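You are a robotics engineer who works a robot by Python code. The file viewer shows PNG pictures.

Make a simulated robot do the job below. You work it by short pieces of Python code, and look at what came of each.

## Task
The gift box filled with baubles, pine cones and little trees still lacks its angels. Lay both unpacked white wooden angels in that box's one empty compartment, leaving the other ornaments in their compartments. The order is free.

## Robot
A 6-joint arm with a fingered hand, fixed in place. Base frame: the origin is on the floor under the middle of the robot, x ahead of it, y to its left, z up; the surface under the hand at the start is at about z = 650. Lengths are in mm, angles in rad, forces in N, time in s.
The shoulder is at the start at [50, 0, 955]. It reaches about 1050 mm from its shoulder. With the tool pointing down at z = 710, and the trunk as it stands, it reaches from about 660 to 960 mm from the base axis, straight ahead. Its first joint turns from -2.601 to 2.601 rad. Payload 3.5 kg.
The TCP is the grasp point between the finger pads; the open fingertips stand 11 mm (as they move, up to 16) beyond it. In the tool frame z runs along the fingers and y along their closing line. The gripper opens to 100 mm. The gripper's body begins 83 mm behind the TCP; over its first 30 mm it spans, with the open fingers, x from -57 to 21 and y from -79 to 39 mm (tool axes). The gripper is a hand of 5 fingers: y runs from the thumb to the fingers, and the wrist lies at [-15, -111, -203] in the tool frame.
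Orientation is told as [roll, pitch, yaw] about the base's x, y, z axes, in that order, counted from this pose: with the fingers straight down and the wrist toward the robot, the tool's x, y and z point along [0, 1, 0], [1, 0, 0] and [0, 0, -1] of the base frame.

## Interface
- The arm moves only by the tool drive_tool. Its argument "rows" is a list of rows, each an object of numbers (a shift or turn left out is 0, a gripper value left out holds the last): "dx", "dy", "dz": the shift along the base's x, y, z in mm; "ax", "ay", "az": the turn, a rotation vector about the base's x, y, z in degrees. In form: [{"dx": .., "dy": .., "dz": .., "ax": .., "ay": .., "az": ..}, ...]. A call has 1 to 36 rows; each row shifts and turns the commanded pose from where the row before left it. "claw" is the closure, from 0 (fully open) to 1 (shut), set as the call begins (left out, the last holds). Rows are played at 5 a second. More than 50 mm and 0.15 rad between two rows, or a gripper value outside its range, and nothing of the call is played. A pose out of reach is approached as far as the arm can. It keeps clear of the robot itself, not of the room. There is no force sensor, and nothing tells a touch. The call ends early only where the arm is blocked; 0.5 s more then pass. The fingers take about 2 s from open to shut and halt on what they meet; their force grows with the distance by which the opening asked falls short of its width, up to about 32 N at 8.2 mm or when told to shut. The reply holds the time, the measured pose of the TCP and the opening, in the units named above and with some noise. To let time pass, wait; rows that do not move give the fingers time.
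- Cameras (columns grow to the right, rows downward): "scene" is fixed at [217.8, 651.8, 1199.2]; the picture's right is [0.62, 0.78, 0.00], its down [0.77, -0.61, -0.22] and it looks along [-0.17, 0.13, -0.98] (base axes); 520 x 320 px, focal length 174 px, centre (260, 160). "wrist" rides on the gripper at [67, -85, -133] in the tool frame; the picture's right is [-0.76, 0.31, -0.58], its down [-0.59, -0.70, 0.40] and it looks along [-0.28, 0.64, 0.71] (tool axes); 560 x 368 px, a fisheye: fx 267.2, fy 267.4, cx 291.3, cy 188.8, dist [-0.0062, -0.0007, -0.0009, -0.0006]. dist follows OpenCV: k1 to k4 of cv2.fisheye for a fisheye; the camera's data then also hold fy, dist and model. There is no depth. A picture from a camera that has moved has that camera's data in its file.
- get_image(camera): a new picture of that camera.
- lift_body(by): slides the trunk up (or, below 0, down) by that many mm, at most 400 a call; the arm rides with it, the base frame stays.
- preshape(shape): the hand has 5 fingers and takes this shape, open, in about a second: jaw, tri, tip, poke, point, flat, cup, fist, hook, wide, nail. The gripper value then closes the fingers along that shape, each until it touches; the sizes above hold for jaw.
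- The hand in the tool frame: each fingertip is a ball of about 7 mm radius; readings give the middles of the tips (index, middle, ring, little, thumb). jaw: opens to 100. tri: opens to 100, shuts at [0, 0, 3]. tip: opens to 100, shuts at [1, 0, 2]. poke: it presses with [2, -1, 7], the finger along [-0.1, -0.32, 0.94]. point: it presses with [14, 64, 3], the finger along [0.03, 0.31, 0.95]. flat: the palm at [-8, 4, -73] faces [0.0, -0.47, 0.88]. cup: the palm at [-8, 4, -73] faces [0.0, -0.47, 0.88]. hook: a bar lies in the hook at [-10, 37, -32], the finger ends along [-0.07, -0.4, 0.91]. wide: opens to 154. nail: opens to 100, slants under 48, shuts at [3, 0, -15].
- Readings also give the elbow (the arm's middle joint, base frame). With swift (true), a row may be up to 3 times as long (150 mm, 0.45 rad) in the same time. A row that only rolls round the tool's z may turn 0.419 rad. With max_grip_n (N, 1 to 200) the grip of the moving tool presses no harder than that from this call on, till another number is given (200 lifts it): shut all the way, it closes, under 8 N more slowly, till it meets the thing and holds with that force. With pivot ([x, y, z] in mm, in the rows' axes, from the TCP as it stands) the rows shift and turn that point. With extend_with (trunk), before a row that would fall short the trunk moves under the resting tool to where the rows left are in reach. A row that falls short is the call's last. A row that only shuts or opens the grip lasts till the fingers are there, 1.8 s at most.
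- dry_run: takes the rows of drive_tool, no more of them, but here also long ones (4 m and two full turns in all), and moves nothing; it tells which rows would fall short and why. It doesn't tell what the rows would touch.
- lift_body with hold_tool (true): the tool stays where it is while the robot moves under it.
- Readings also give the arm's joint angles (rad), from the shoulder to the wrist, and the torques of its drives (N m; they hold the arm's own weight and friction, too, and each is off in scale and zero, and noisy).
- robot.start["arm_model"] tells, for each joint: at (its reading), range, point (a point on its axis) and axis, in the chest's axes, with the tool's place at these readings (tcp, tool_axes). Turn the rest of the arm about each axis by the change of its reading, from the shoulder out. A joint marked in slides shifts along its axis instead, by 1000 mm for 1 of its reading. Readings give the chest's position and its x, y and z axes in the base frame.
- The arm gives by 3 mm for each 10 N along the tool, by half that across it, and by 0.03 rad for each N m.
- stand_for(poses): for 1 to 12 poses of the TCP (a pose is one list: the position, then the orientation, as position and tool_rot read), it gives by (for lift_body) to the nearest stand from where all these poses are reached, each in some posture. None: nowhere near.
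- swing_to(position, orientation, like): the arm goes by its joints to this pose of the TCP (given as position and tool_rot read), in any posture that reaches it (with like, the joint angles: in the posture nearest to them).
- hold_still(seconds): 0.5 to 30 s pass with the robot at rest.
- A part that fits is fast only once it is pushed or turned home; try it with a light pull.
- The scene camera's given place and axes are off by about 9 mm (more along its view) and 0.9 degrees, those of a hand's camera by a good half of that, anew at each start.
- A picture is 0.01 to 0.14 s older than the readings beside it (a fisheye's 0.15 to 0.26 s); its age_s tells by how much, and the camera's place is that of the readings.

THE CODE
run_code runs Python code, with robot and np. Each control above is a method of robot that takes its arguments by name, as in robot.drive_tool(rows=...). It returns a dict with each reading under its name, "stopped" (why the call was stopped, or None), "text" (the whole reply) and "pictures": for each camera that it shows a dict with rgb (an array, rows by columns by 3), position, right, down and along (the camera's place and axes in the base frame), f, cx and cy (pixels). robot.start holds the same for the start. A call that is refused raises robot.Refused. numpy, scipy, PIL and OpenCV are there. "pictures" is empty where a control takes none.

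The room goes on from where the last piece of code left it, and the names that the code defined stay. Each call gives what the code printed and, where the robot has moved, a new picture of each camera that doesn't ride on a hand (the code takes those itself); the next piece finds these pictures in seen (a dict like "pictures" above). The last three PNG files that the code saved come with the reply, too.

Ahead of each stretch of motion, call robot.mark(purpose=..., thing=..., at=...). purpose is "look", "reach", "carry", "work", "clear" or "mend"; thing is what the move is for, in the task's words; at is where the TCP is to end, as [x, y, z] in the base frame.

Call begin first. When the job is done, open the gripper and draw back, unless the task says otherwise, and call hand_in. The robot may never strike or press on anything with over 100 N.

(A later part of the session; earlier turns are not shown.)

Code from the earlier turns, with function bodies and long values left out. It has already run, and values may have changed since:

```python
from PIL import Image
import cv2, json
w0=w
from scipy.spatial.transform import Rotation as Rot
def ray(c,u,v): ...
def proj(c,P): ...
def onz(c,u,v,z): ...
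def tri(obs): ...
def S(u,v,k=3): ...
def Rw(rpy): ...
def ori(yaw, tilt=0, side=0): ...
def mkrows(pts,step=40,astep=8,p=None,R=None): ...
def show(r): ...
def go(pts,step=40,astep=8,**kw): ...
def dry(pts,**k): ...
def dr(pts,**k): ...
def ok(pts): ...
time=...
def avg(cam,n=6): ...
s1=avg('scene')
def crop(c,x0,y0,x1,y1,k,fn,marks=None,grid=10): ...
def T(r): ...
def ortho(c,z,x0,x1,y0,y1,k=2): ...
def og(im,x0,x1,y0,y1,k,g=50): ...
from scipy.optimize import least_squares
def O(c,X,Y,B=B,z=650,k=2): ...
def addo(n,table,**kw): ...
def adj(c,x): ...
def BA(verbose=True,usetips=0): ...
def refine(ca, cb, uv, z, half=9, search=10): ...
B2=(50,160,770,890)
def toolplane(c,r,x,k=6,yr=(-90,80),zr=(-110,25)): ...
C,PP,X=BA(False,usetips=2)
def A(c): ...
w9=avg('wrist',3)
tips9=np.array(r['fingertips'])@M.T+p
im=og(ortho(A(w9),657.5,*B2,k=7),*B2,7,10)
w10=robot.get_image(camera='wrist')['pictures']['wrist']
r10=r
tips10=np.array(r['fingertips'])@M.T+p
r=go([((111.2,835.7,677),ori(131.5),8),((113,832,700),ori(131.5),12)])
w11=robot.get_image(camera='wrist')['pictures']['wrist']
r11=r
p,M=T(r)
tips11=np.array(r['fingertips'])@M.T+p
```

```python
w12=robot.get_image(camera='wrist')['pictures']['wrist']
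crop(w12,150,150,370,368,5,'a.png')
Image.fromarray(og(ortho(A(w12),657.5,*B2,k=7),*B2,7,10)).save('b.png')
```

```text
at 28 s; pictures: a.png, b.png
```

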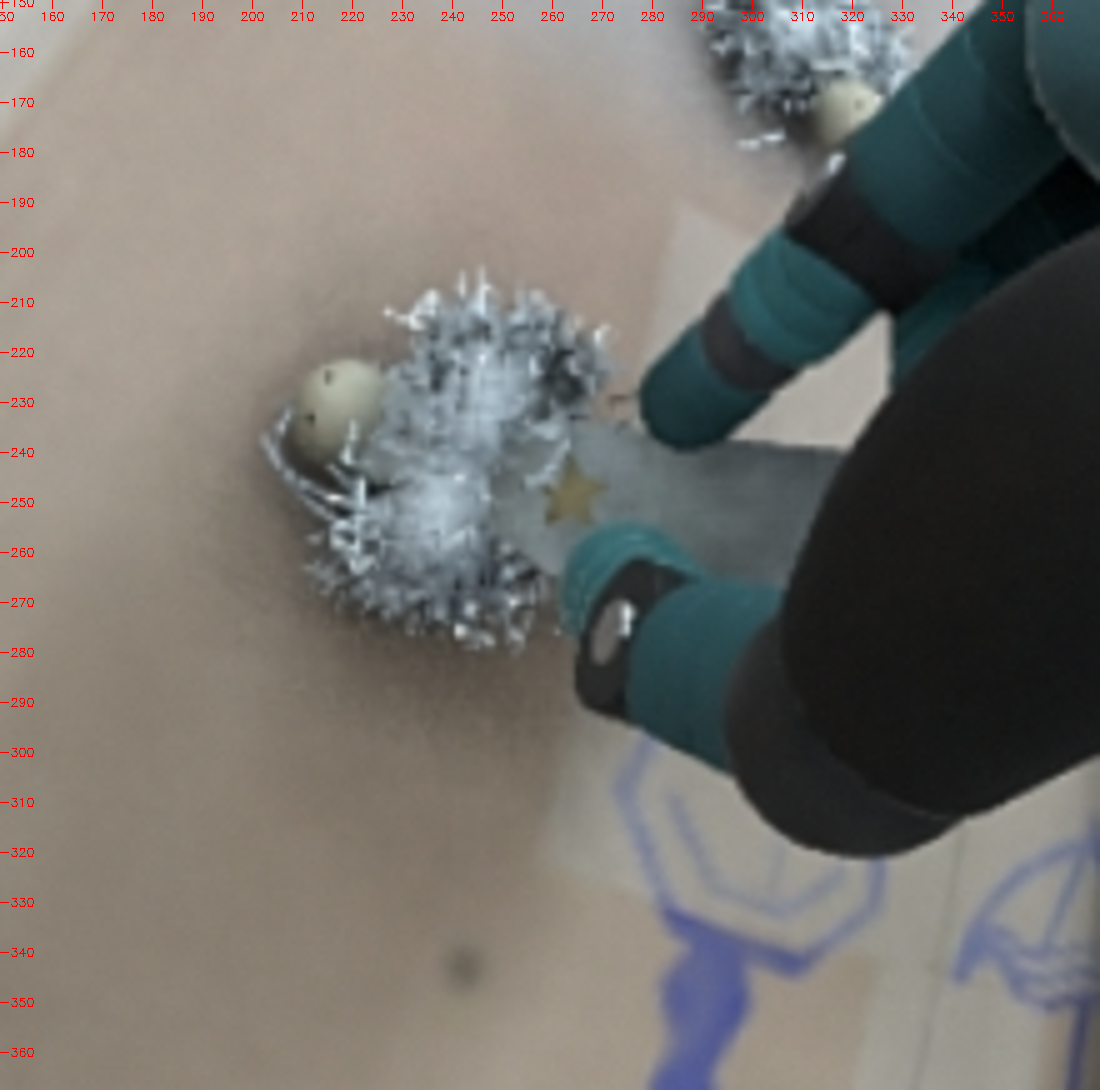

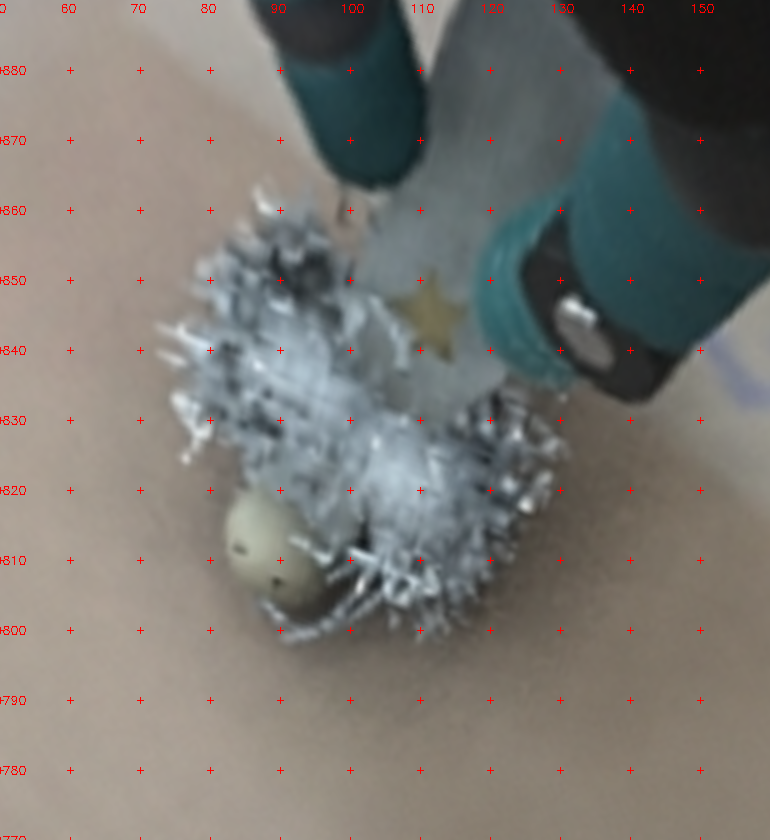

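```python
c=A(w12);p,M=T(r11)
loc=lambda P:((P-p)@M).round(1)
for n,uv in dict(star=(264.5,249),head=(218,231.5),idx=(287,229),thumb=(275,267.5),e1=(265,234),e2=(317,239.7)).items():
    o,d=ray(c,*uv);print(n,[ (int(z),loc(o+d*(z-o[2])/d[2]).tolist()) for z in (700,695,690,685,675,665,660)])
crop(w12,195,195,325,300,9,'a.png')
```

```text
star [(700, [9.1, -9.8, 1.0]), (695, [7.1, -7.1, 5.9]), (690, [5.1, -4.5, 10.9]), (685, [3.1, -1.9, 15.9]), (675, [-1.0, 3.4, 25.9]), (665, [-5.0, 8.7, 35.9]), (660, [-7.0, 11.3, 40.8])]
head [(700, [38.4, -17.1, 1.1]), (695, [37.4, -14.7, 6.1]), (690, [36.5, -12.4, 11.1]), (685, [35.6, -10.0, 16.1]), (675, [33.8, -5.3, 26.1]), (665, [32.0, -0.5, 36.0]), (660, [31.1, 1.8, 41.0])]
idx [(700, [0.3, 11.4, 0.9]), (695, [-2.0, 14.8, 5.8]), (690, [-4.4, 18.2, 10.8]), (685, [-6.7, 21.7, 15.8]), (675, [-11.4, 28.5, 25.8]), (665, [-16.0, 35.4, 35.7]), (660, [-18.4, 38.8, 40.7])]
thumb [(700, [-1.8, -16.4, 0.9]), (695, [-4.2, -14.0, 5.9]), (690, [-6.6, -11.7, 10.9]), (685, [-9.0, -9.3, 15.9]), (675, [-13.8, -4.5, 25.9]), (665, [-18.6, 0.3, 35.8]), (660, [-21.0, 2.7, 40.8])]
e1 [(700, [12.6, -1.0, 1.0]), (695, [10.8, 2.0, 5.9]), (690, [8.9, 4.9, 10.9]), (685, [7.0, 7.9, 15.9]), (675, [3.3, 13.8, 25.9]), (665, [-0.4, 19.8, 35.8]), (660, [-2.3, 22.8, 40.8])]
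e2 [(700, [-24.0, 18.4, 0.7]), (695, [-27.3, 22.1, 5.7]), (690, [-30.5, 25.8, 10.7]), (685, [-33.8, 29.5, 15.7]), (675, [-40.3, 36.9, 25.6]), (665, [-46.8, 44.3, 35.6]), (660, [-50.0, 48.0, 40.6])]
at 28 s; pictures: a.png
```

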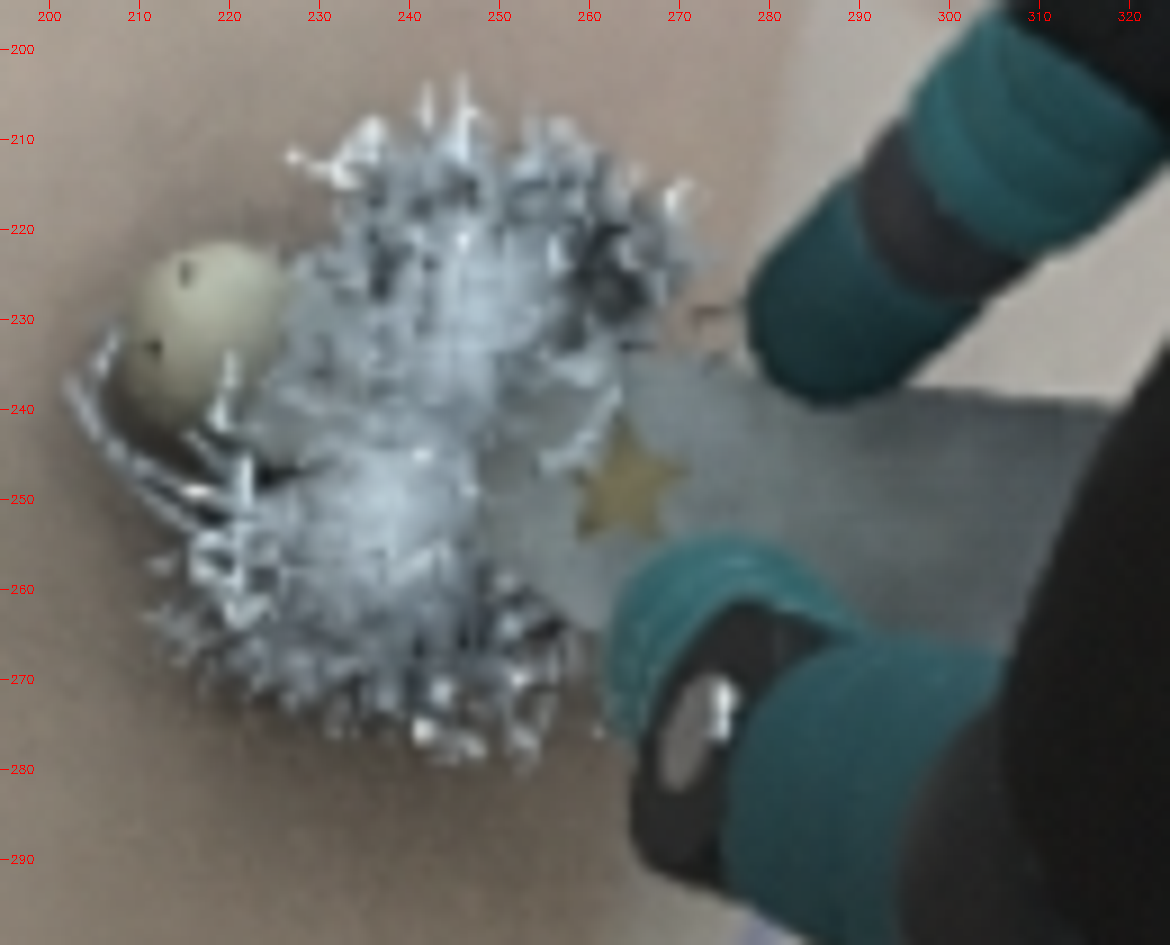

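```python
r=robot.hold_still(seconds=2);show(r)
w13=robot.get_image(camera='wrist')['pictures']['wrist']
crop(w13,195,195,325,300,9,'a.png')
```

```text
{'t': 29.7, 'stopped': None, 'position': [114.6, 830.4, 701.1], 'tool_rot': [0.004, 0.003, 2.298], 'gripper_width': 20.5, 'fingertips': [[1.4, 11.6, 1.7], [-8.5, -16.2, -46.9], [-22.2, -18.9, -54.0], [-31.6, -17.3, -60.9], [-0.4, -16.9, 2.3]], 'joint angles': [-1.374, 1.506, 0.0, 0.293, 0.557, -1.148, -1.063], 'joint torques': [-1.46, 15.62, -0.66, -1.08, 0.68, 0.23, 0.0], 'chest position': [-1.4, 2.5, 955.1]}
at 30 s; pictures: scene, a.png
```

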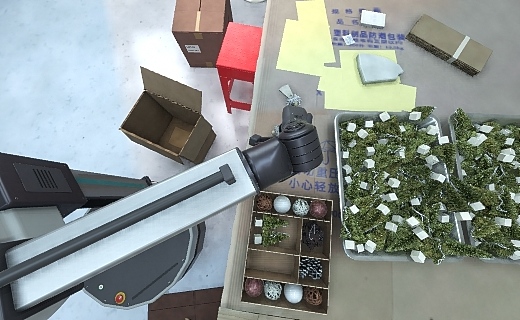

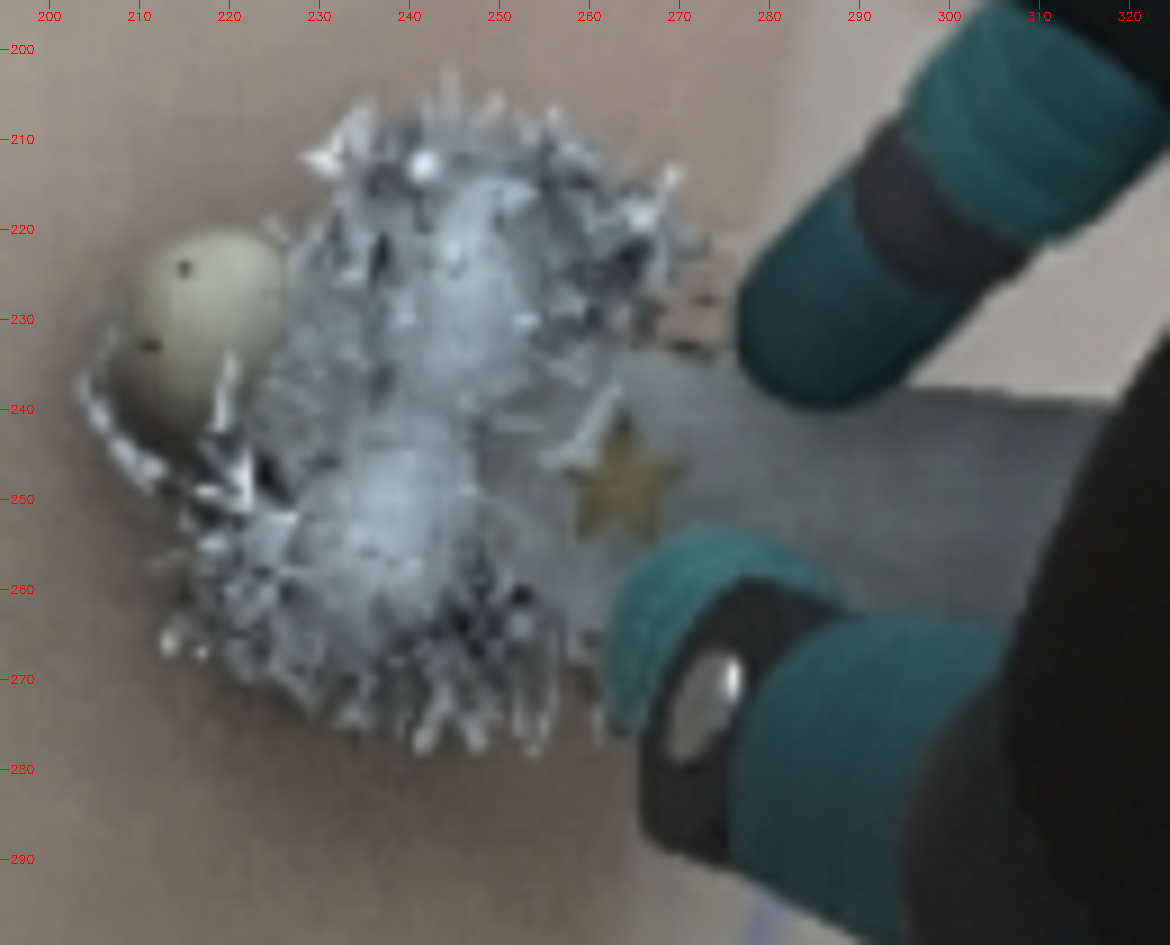

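```python
st=PP['a1star'];hd=PP['a1head']
a=(hd-st);a[2]=0;a/=np.linalg.norm(a);pit=np.radians(3);a3=a*np.cos(pit)+np.array([0,0,np.sin(pit)]);b3=np.cross([0,0,1],a);n3=np.cross(a3,b3)
FA=np.stack([a3,b3,n3],1)
mod={k:(PP['a1'+k]-st)@FA for k in('star','head','eye1','eye2','c1','c2')};print({k:v.round(1) for k,v in mod.items()})
def pnp(c,r,obs,edges,hdiam=None,x0=None):
    p,M=T(r)
    def W(x,q): return (Rot.from_rotvec(x[3:]).apply(q)+x[:3])@M.T+p
    def f(x):
        res=[(proj(c,W(x,mod[k]))[0]-uv)/.5 for k,uv in obs.items()]
        for sgn,uv in edges:
            t=np.linspace(15,-45,121);L=proj(c,W(x,np.stack([t,sgn*(10-t*.215),0*t-.4],1)))
            i=np.argmin(np.linalg.norm(L-uv,axis=1));i=min(i,119);d=L[i+1]-L[i];d/=np.linalg.norm(d);e=uv-L[i];res.append([(d[0]*e[1]-d[1]*e[0])/.5])
        return np.concatenate(res)
    o=least_squares(f,x0);sd=np.sqrt(np.diag(np.linalg.inv(o.jac.T@o.jac)));Rm=Rot.from_rotvec(o.x[3:]).as_matrix()
    print('cost',round(o.cost,1),'star(tool)',o.x[:3].round(1),'+-',sd[:3].round(1),'axis',Rm[:,0].round(2),'normal',Rm[:,2].round(2),'head z',W(o.x,mod['head']).round(1))
    return o.x,Rm
Rf=Rot.from_matrix(np.array([[1,0,0],[0,-1,0],[0,0,-1.]]))
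x,Rm=pnp(A(w10),r10,dict(star=(266.5,236.2),head=(217.7,195.5),eye1=(224.3,187.3),eye2=(218.5,194.5)),[(-1,(273,224.5)),(-1,(310,245.5)),(1,(257,247)),(1,(270,263))],x0=np.r_[11,0,3,Rf.as_rotvec()])
print('tips in angel frame',((np.array(r10['fingertips'])[[0,4]]-x[:3])@Rm).round(1))
x,Rm=pnp(A(w13),r,dict(star=(263.7,248.5),head=(218.7,231),eye1=(215,224.3),eye2=(211.3,233)),[(-1,(266,234)),(-1,(300,237.7)),(-1,(317,239.3))],x0=np.r_[4,-2,14,(Rot.from_euler('y',-40,degrees=True)*Rf).as_rotvec()])
print('tips in angel frame',((np.array([[0,12.5,2.5],[-2.5,-14.8,2.5]])-x[:3])@Rm).round(1))
```

```text
{'star': array([0., 0., 0.]), 'head': array([38.2,  0. , -1.1]), 'eye1': array([38.6, -3.2,  5. ]), 'eye2': array([38.6,  3. ,  4.8]), 'c1': array([-44.2, -21.4,  -4.2]), 'c2': array([-45.3,  17.4,  -6.8])}
cost 0.6 star(tool) [13.1 -3.   2.4] +- [0.4 0.9 1.4] axis [ 1.    0.1  -0.02] normal [-0.02 -0.03 -1.  ] head z [ 74.5 802.2 659.2]
tips in angel frame [[-10.1 -20.2  -0.2]
 [-14.2  17.4   1.7]]
cost 1.3 star(tool) [ 5.8 -5.1 10.4] +- [1.5 2.3 4. ] axis [0.7  0.15 0.7 ] normal [ 0.69 -0.41 -0.6 ] head z [ 90.3 809.8 663.3]
tips in angel frame [[ -7.1 -17.8  -6.5]
 [-12.8   7.3   3. ]]
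at 30 s; pictures: none, as the robot has not moved
```

```python
B3=(270,490,460,680)
ims=[og(ortho(adj(s1,X[:6]),712,*B3,k=4),*B3,4,20),og(ortho(C['w0'],712,*B3,k=4),*B3,4,20)]
Image.fromarray(np.hstack(ims)).save('a.png')
crop(w0,180,140,310,280,8,'b.png');crop(s1,235,240,315,310,14,'c.png')
```

```text
at 30 s; pictures: a.png, b.png, c.png
```

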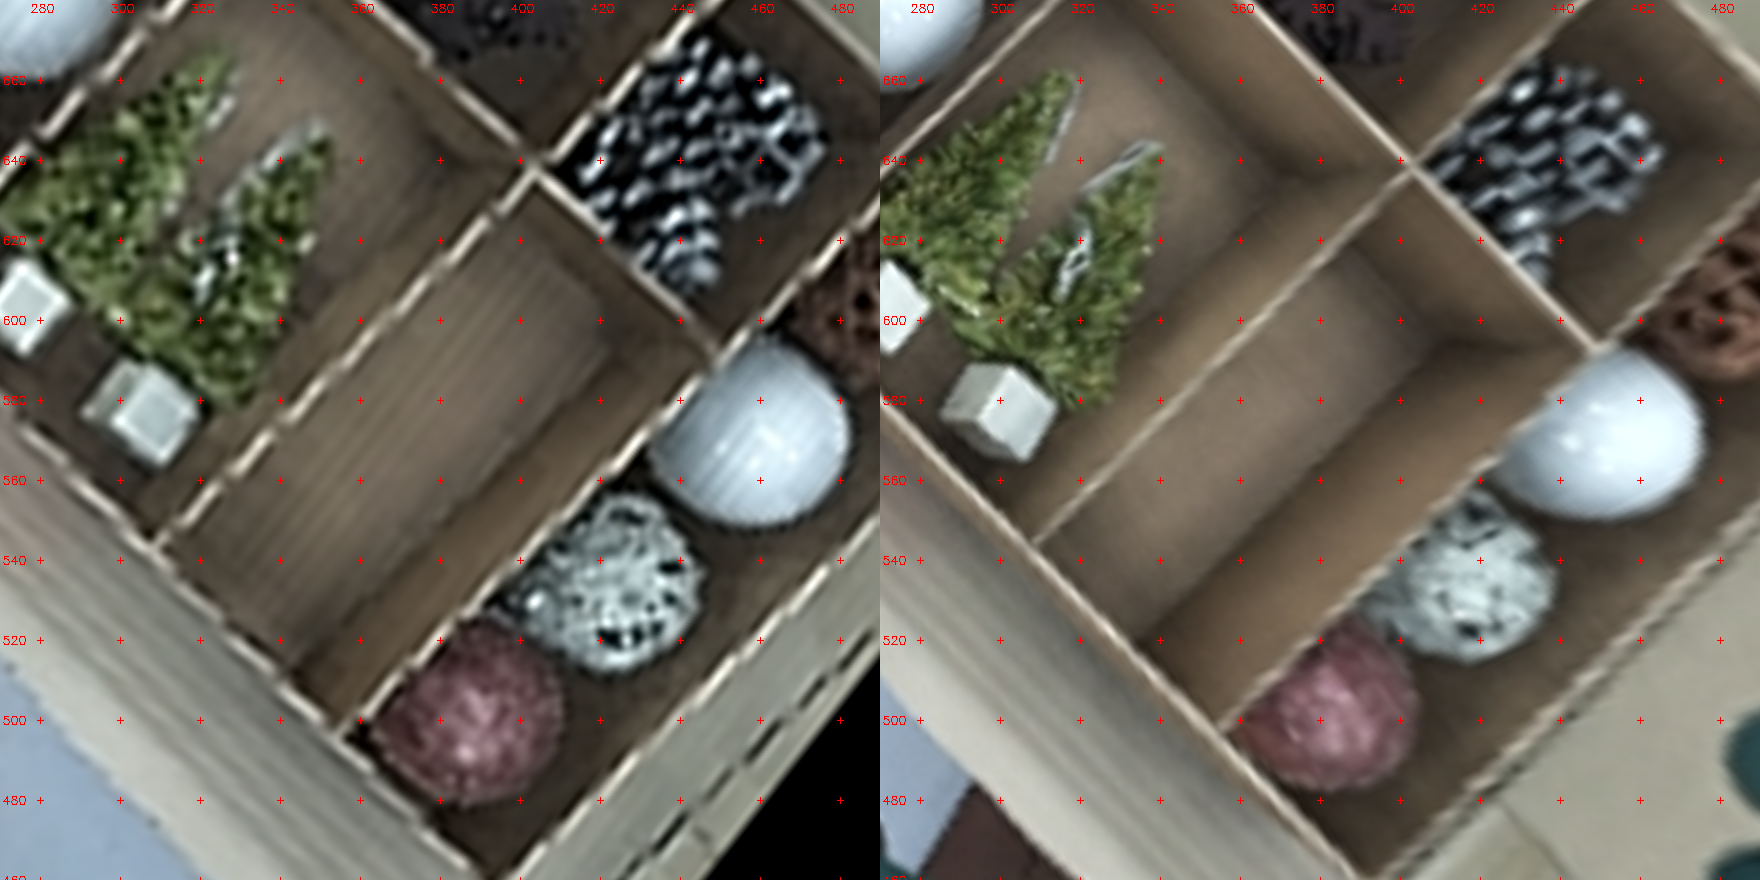

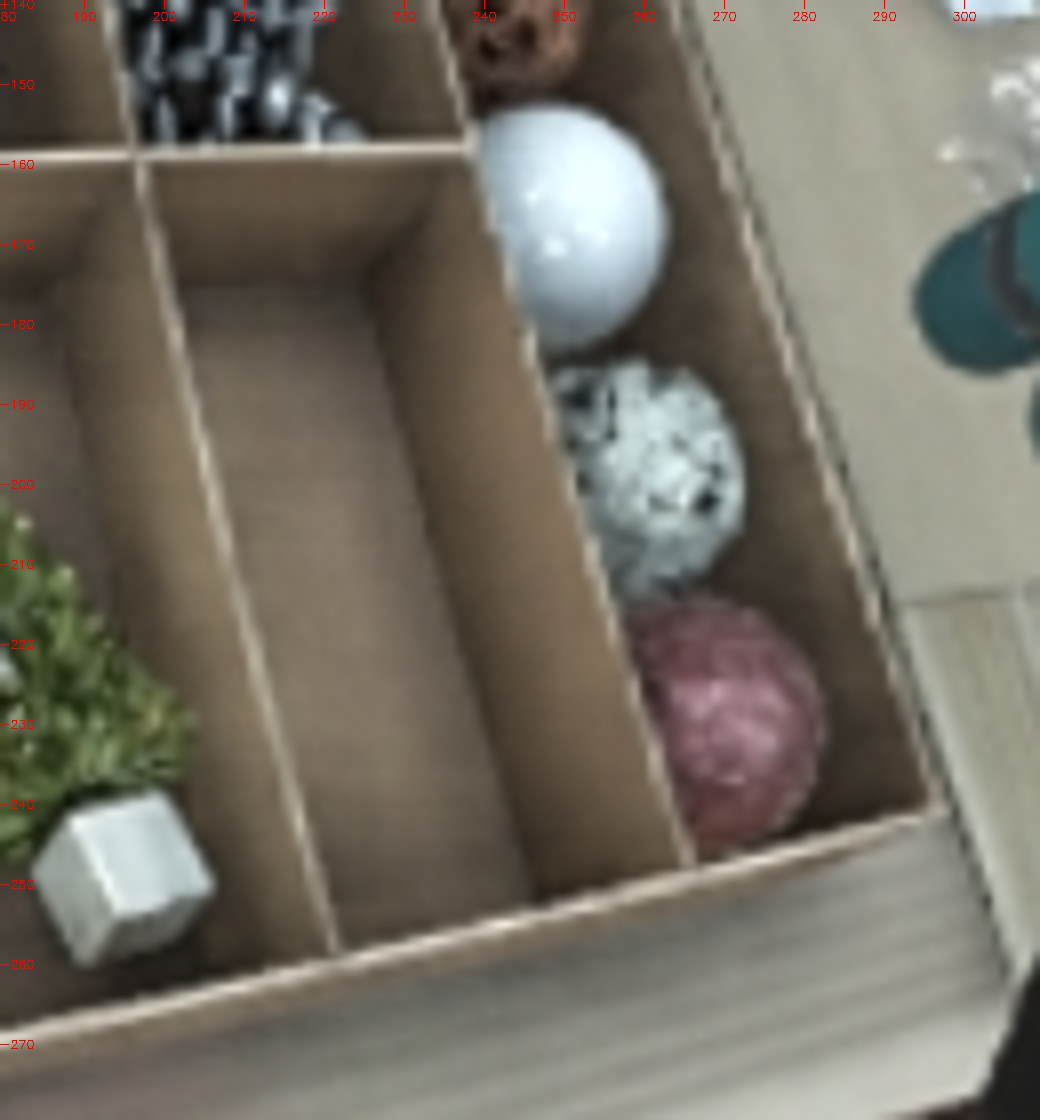

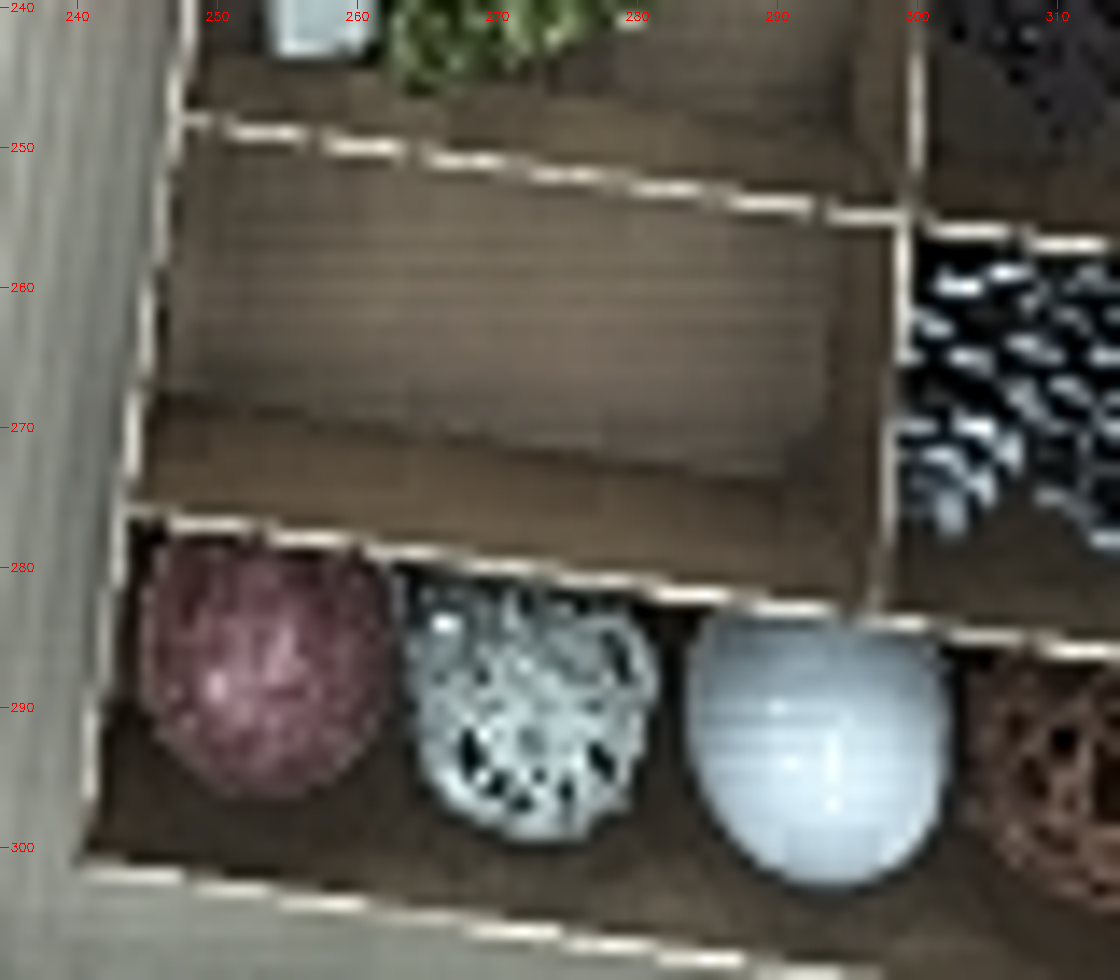

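```python
r=go([((125,820,714),ori(131.5),10),((185,755,730),ori(132),22)])
w14=robot.get_image(camera='wrist')['pictures']['wrist'];r14=r
crop(w14,195,195,325,300,9,'a.png')
```

```text
{'t': 31.7, 'stopped': None, 'position': [185.5, 756.2, 731.1], 'tool_rot': [0.002, -0.001, 2.304], 'gripper_width': 4.8, 'fingertips': [[2.7, 4.9, 1.3], [-7.9, -15.7, -48.0], [-22.2, -18.9, -54.0], [-31.6, -17.3, -60.9], [1.7, -7.5, 0.7]], 'joint angles': [-1.253, 1.543, 0.0, 0.237, 0.588, -1.244, -1.159], 'joint torques': [-1.25, 14.6, -0.6, -0.3, 0.66, 0.15, 0.06], 'chest position': [-1.3, 2.3, 955.1]}
at 32 s; pictures: scene, a.png
```

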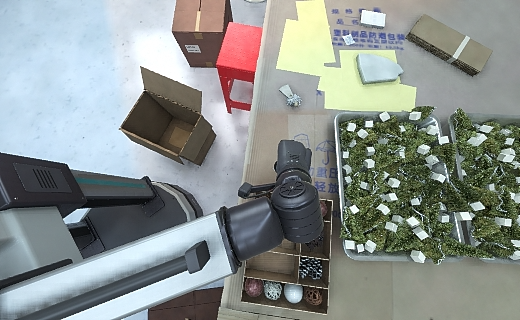

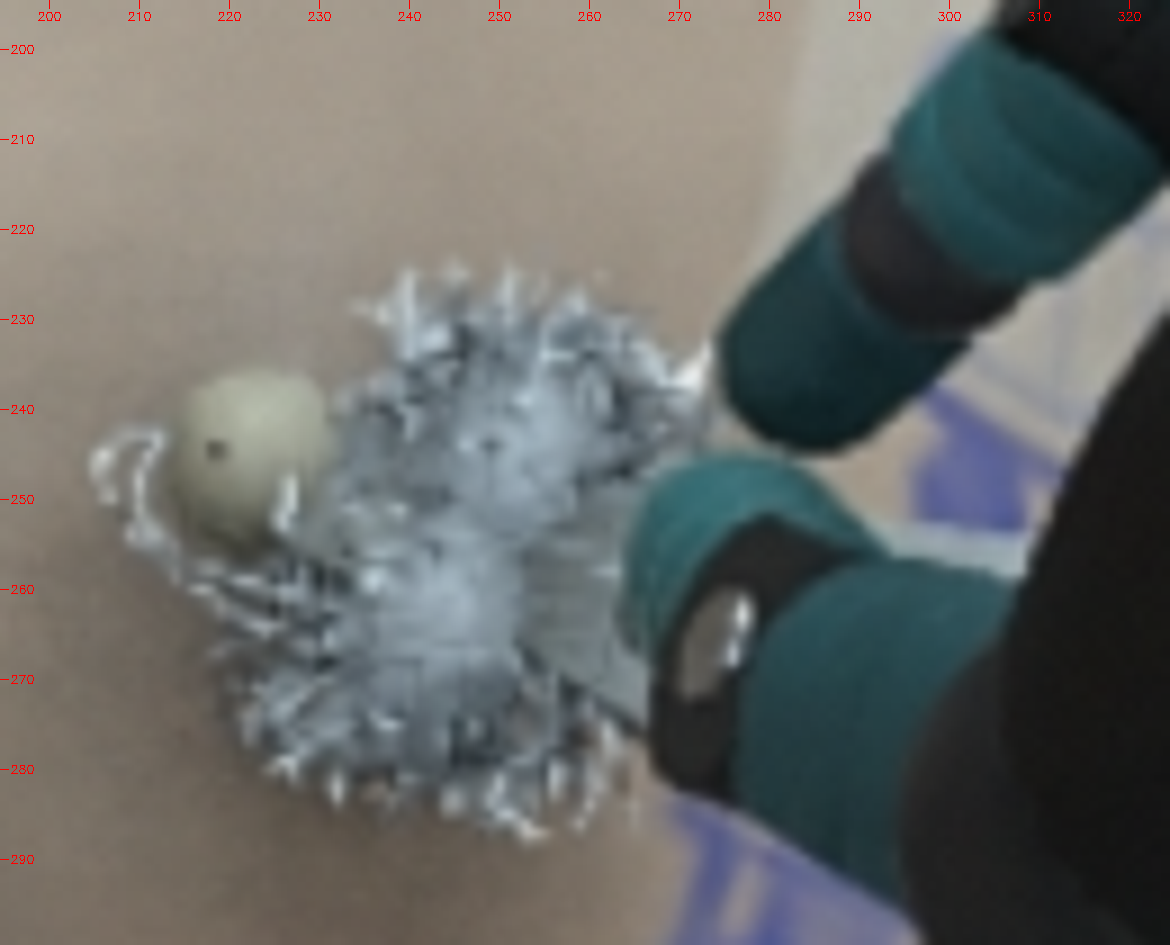

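```python
w15=avg('wrist',3);s15=robot.get_image(camera='scene')['pictures']['scene']
crop(w15,100,100,400,368,4,'a.png',grid=20)
B4=(110,260,690,840)
Image.fromarray(og(ortho(A(w15),657.5,*B4,k=6),*B4,6,10)).save('b.png')
```

```text
at 32 s; pictures: a.png, b.png
```

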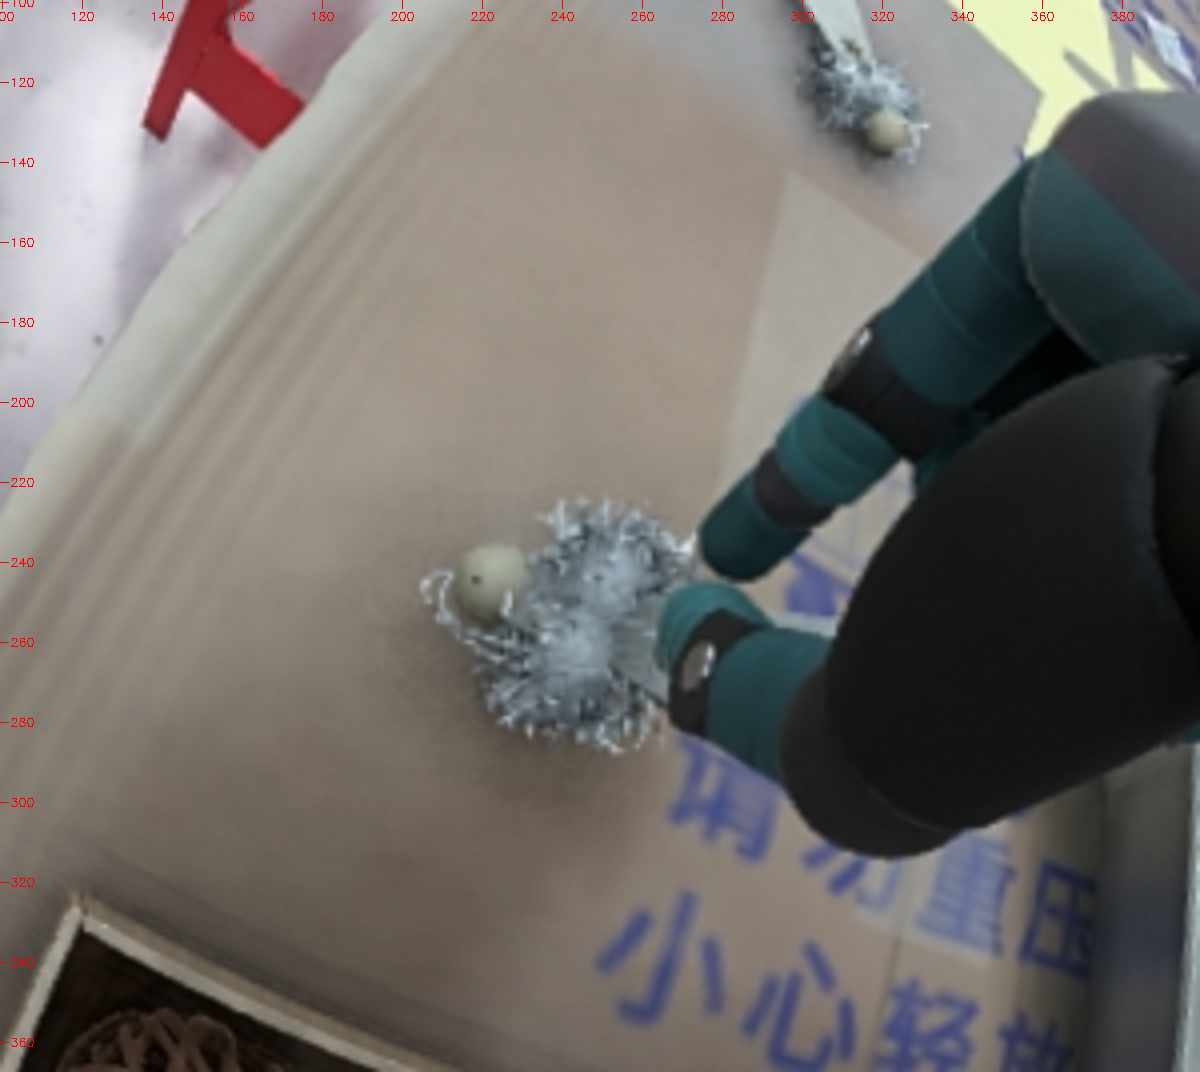

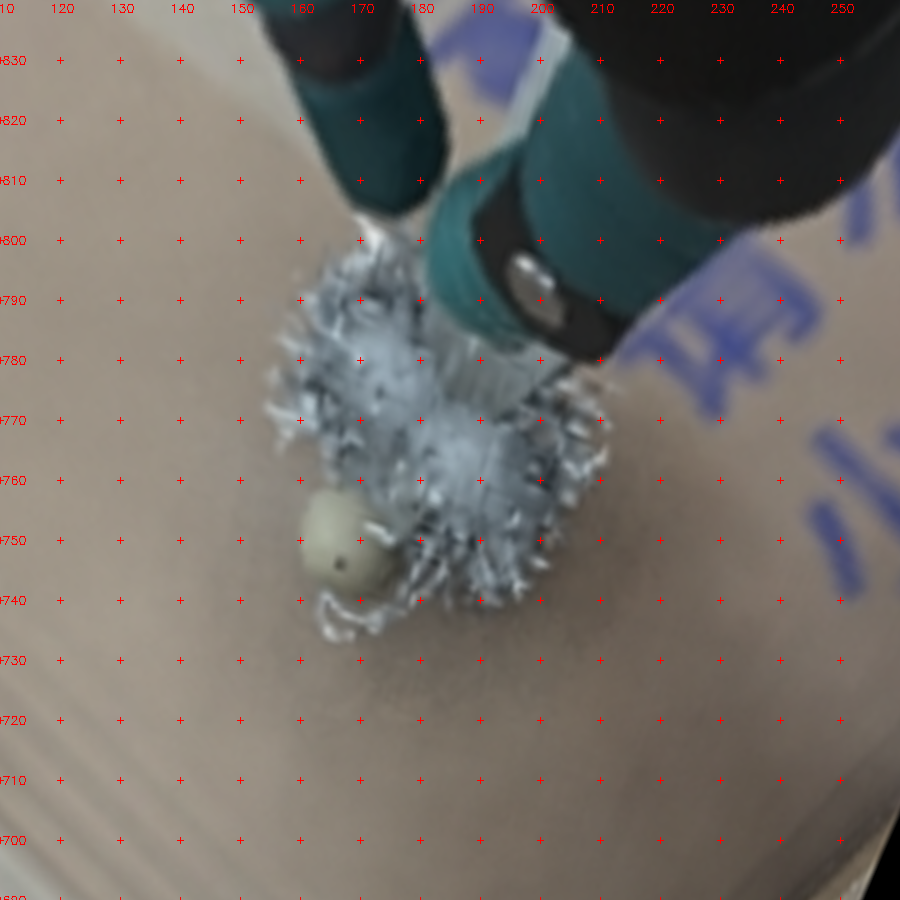

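```python
r=robot.hold_still(seconds=0.5);show(r)
w15=avg('wrist',3);s15=robot.get_image(camera='scene')['pictures']['scene']
crop(w15,100,100,400,368,4,'a.png',grid=20)
Image.fromarray(og(ortho(A(w15),657.5,*B4,k=6),*B4,6,10)).save('b.png')
```

```text
{'t': 32.2, 'stopped': None, 'position': [185.7, 756.2, 731.2], 'tool_rot': [0.004, 0.001, 2.304], 'gripper_width': 0.0, 'fingertips': [[2.7, 4.9, 1.3], [-8.4, -11.7, -33.2], [-23.8, -16.4, -40.7], [-32.7, -16.4, -48.6], [-0.7, -9.2, 3.2]], 'joint angles': [-1.255, 1.543, 0.0, 0.237, 0.586, -1.246, -1.157], 'joint torques': [-1.6, 14.21, -0.42, 0.09, 0.78, 0.19, 0.02], 'chest position': [-1.3, 2.3, 955.1]}
at 32 s; pictures: scene, a.png, b.png
```

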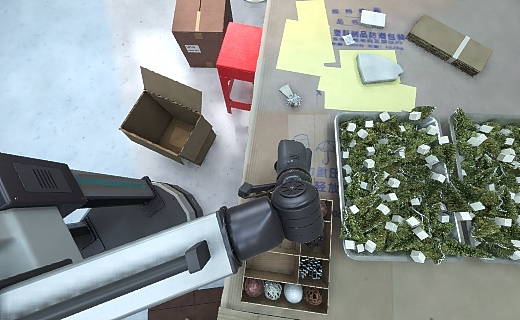

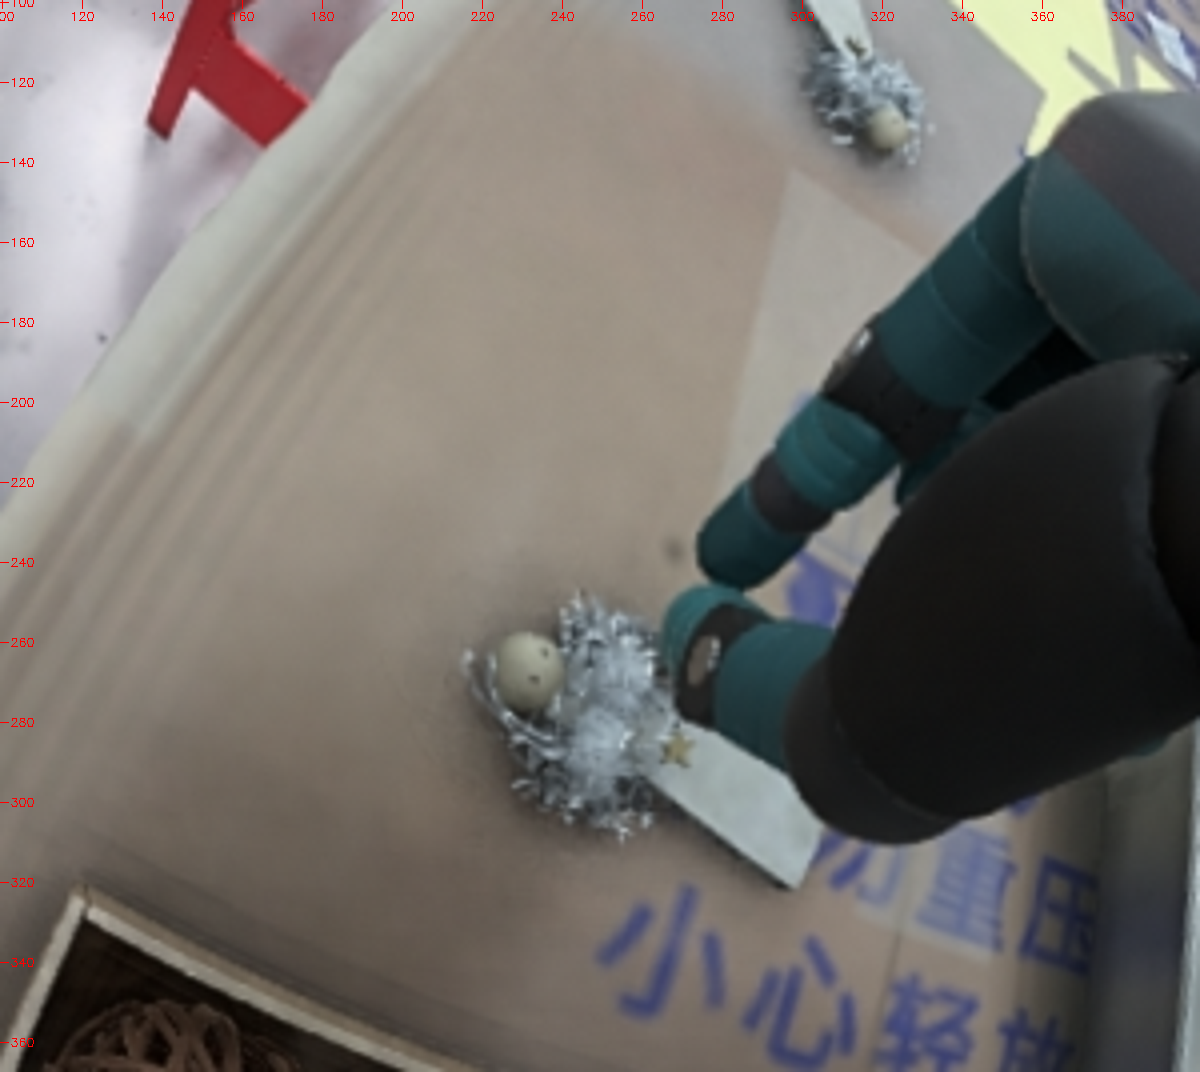

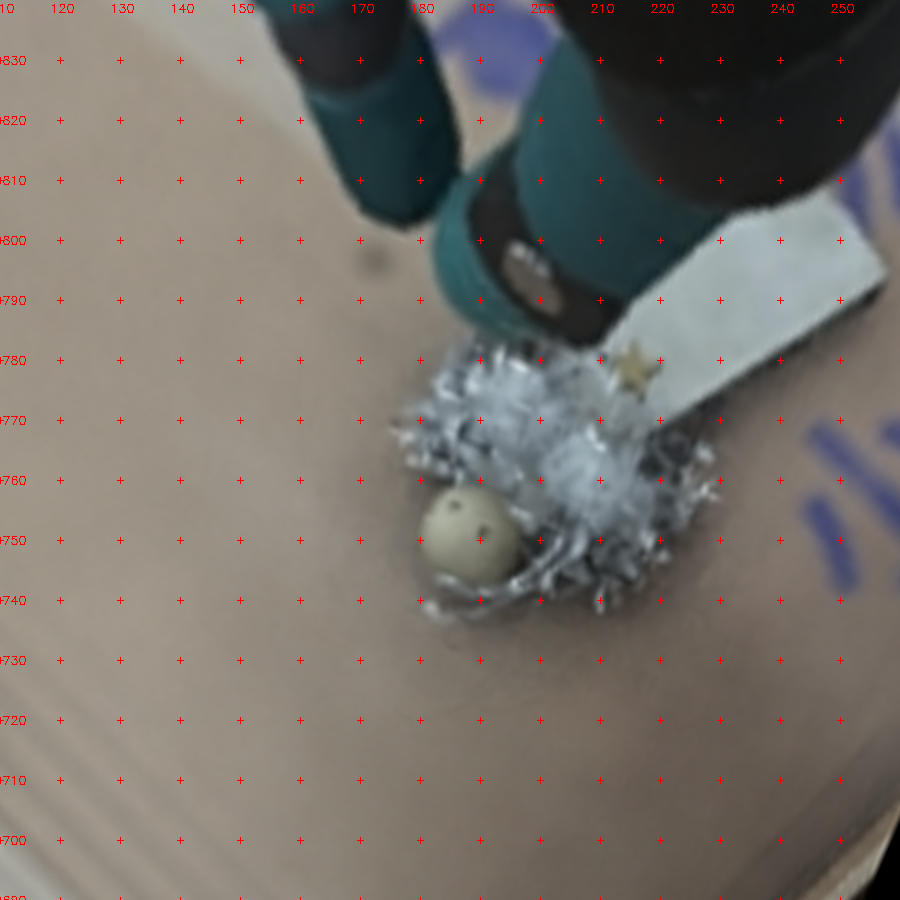

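```python
robot.mark(purpose='mend',thing='nearer white wooden angel',at=[222,784,650])
r=robot.preshape(shape='nail');show(r);print(r['text'])
r=go([((221,783,695),ori(133),9)],claw=0.62,max_grip_n=200)
r=robot.hold_still(seconds=0.5);show(r)
w16=avg('wrist',3);r16=r
p,M=T(r);tips16=np.array(r['fingertips'])@M.T+p;print(tips16.round(1))
crop(w16,170,150,370,350,6,'a.png',marks=proj(A(w16),tips16))
Image.fromarray(toolplane(A(w16),r16,0)).save('b.png')
```

```text
{'t': 33.1, 'stopped': None, 'position': [185.6, 756.2, 731.2], 'tool_rot': [0.004, 0.001, 2.304], 'gripper_width': 99.7, 'fingertips': [[0.8, 53.6, -0.2], [-8.1, -11.8, -33.3], [-23.8, -17.0, -40.4], [-32.7, -16.4, -48.6], [0.0, -55.3, 4.3]], 'joint angles': [-1.255, 1.543, 0.0, 0.237, 0.586, -1.246, -1.157], 'joint torques': [-1.43, 14.15, -0.82, -0.1, 0.75, 0.21, 0.02], 'chest position': [-1.3, 2.3, 955.1]}
t: 33.1
position: [185.6, 756.2, 731.2]
tool_rot: [0.004, 0.001, 2.304]
gripper_width: 99.7
shape: nail
fingertips: [[0.8, 53.6, -0.2], [-8.1, -11.8, -33.3], [-23.8, -17.0, -40.4], [-32.7, -16.4, -48.6], [0.0, -55.3, 4.3]]
joint angles: [-1.255, 1.543, 0.0, 0.237, 0.586, -1.246, -1.157]
joint torques: [-1.43, 14.15, -0.82, -0.1, 0.75, 0.21, 0.02]
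elbow: [240.9, 585.7, 941.2]
trunk travel left (down, up): [-450.0, 260.0]
chest position: [-1.3, 2.3, 955.1]
chest axes: [[1.0, 0.0, 0.0014], [0.0, 1.0, -0.0022], [-0.0014, 0.0022, 1.0]]
{'t': 35.0, 'stopped': None, 'position': [222.0, 782.0, 694.4], 'tool_rot': [0.004, 0.004, 2.317], 'gripper_width': 36.3, 'fingertips': [[1.9, 25.0, -13.8], [-8.1, -11.8, -33.3], [-23.8, -17.0, -40.4], [-32.7, -16.4, -48.6], [2.5, -24.8, -14.8]], 'joint angles': [-1.22, 1.497, 0.0, 0.278, 0.604, -1.236, -1.222], 'joint torques': [-1.53, 15.41, -0.51, -1.76, 0.71, 0.24, -0.03], 'chest position': [-1.2, 2.4, 955.1]}
{'t': 35.5, 'stopped': None, 'position': [221.8, 782.1, 694.7], 'tool_rot': [0.003, 0.004, 2.317], 'gripper_width': 38.6, 'fingertips': [[2.3, 26.1, -13.8], [-8.7, -11.6, -32.2], [-23.8, -17.0, -40.4], [-33.1, -15.3, -48.7], [1.9, -27.6, -13.9]], 'joint angles': [-1.22, 1.497, 0.0, 0.278, 0.604, -1.234, -1.222], 'joint torques': [-1.15, 15.26, -0.54, -1.71, 0.8, 0.15, -0.01], 'chest position': [-1.2, 2.4, 955.1]}
[[202.4 799.8 708.4]
 [236.  779.6 726.9]
 [250.8 786.  735.1]
 [256.5 793.6 743.4]
 [239.1 760.6 708.7]]
at 35 s; pictures: scene, a.png, b.png
```

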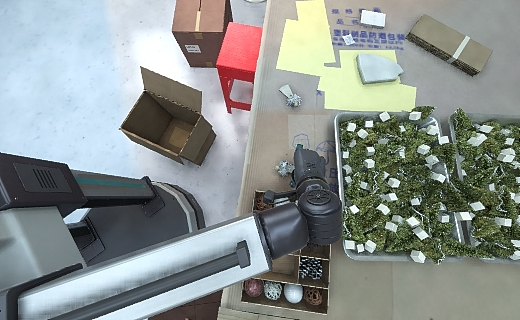

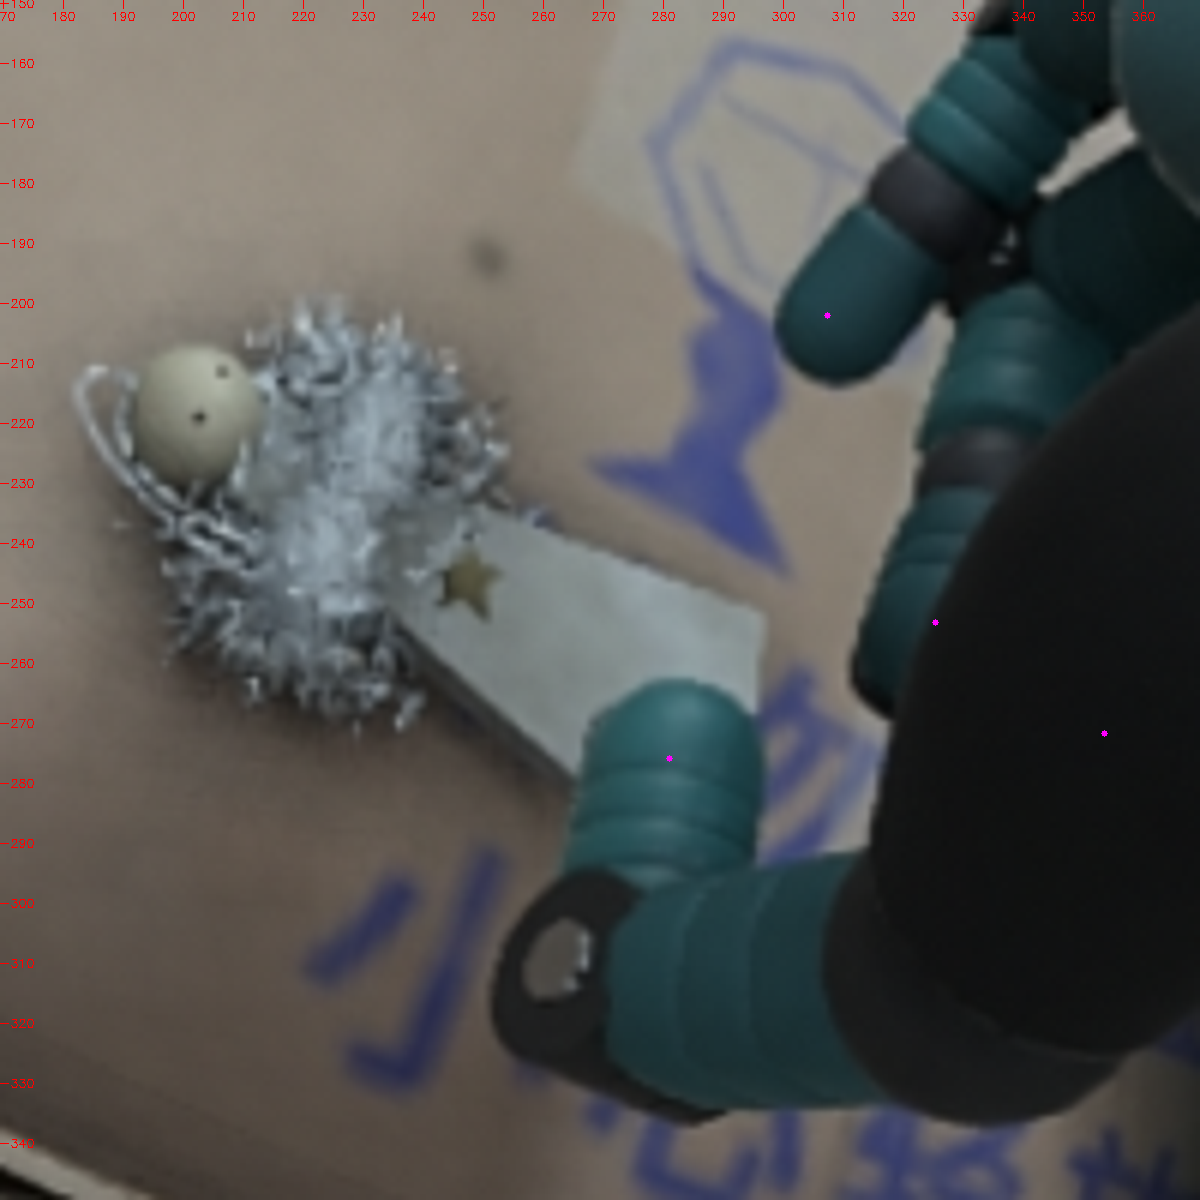

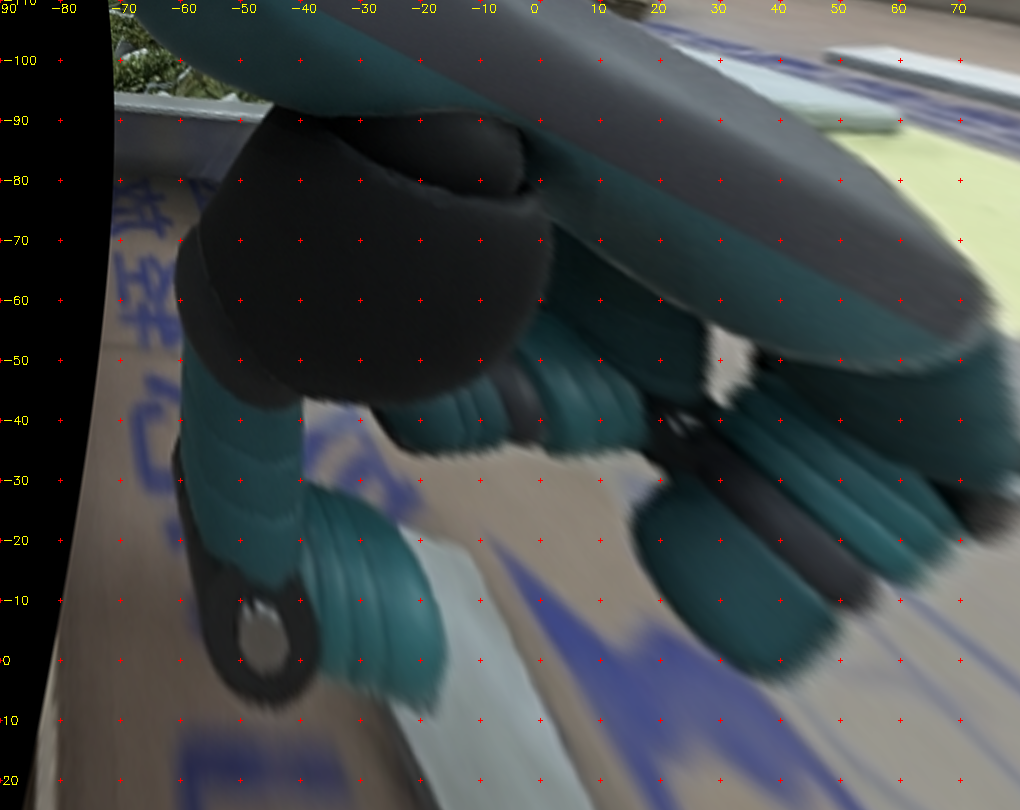

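```python
B5=(165,275,725,835)
c=A(w16);im=og(ortho(c,657.5,*B5,k=8),*B5,8,10)
for q in tips16[[0,4]]: cv2.circle(im,(int((q[0]-B5[0])*8),int((B5[3]-q[1])*8)),56,(255,0,255),1)
Image.fromarray(im).save('a.png')
st=onz(c,247.8,246.3,659.3);hd=onz(c,202.3,218,660);c1=onz(c,297.3,252.3,656.5);print(st,hd,c1,np.linalg.norm(st-hd),np.degrees(np.arctan2(*(st-hd)[1::-1])))
```

```text
[213.88884043 776.09783527 659.3       ] [186.98194558 748.2575175  660.        ] [230.0178728  819.90375851 656.5       ] 38.72407885981878 45.976780558441035
at 35 s; pictures: a.png
```

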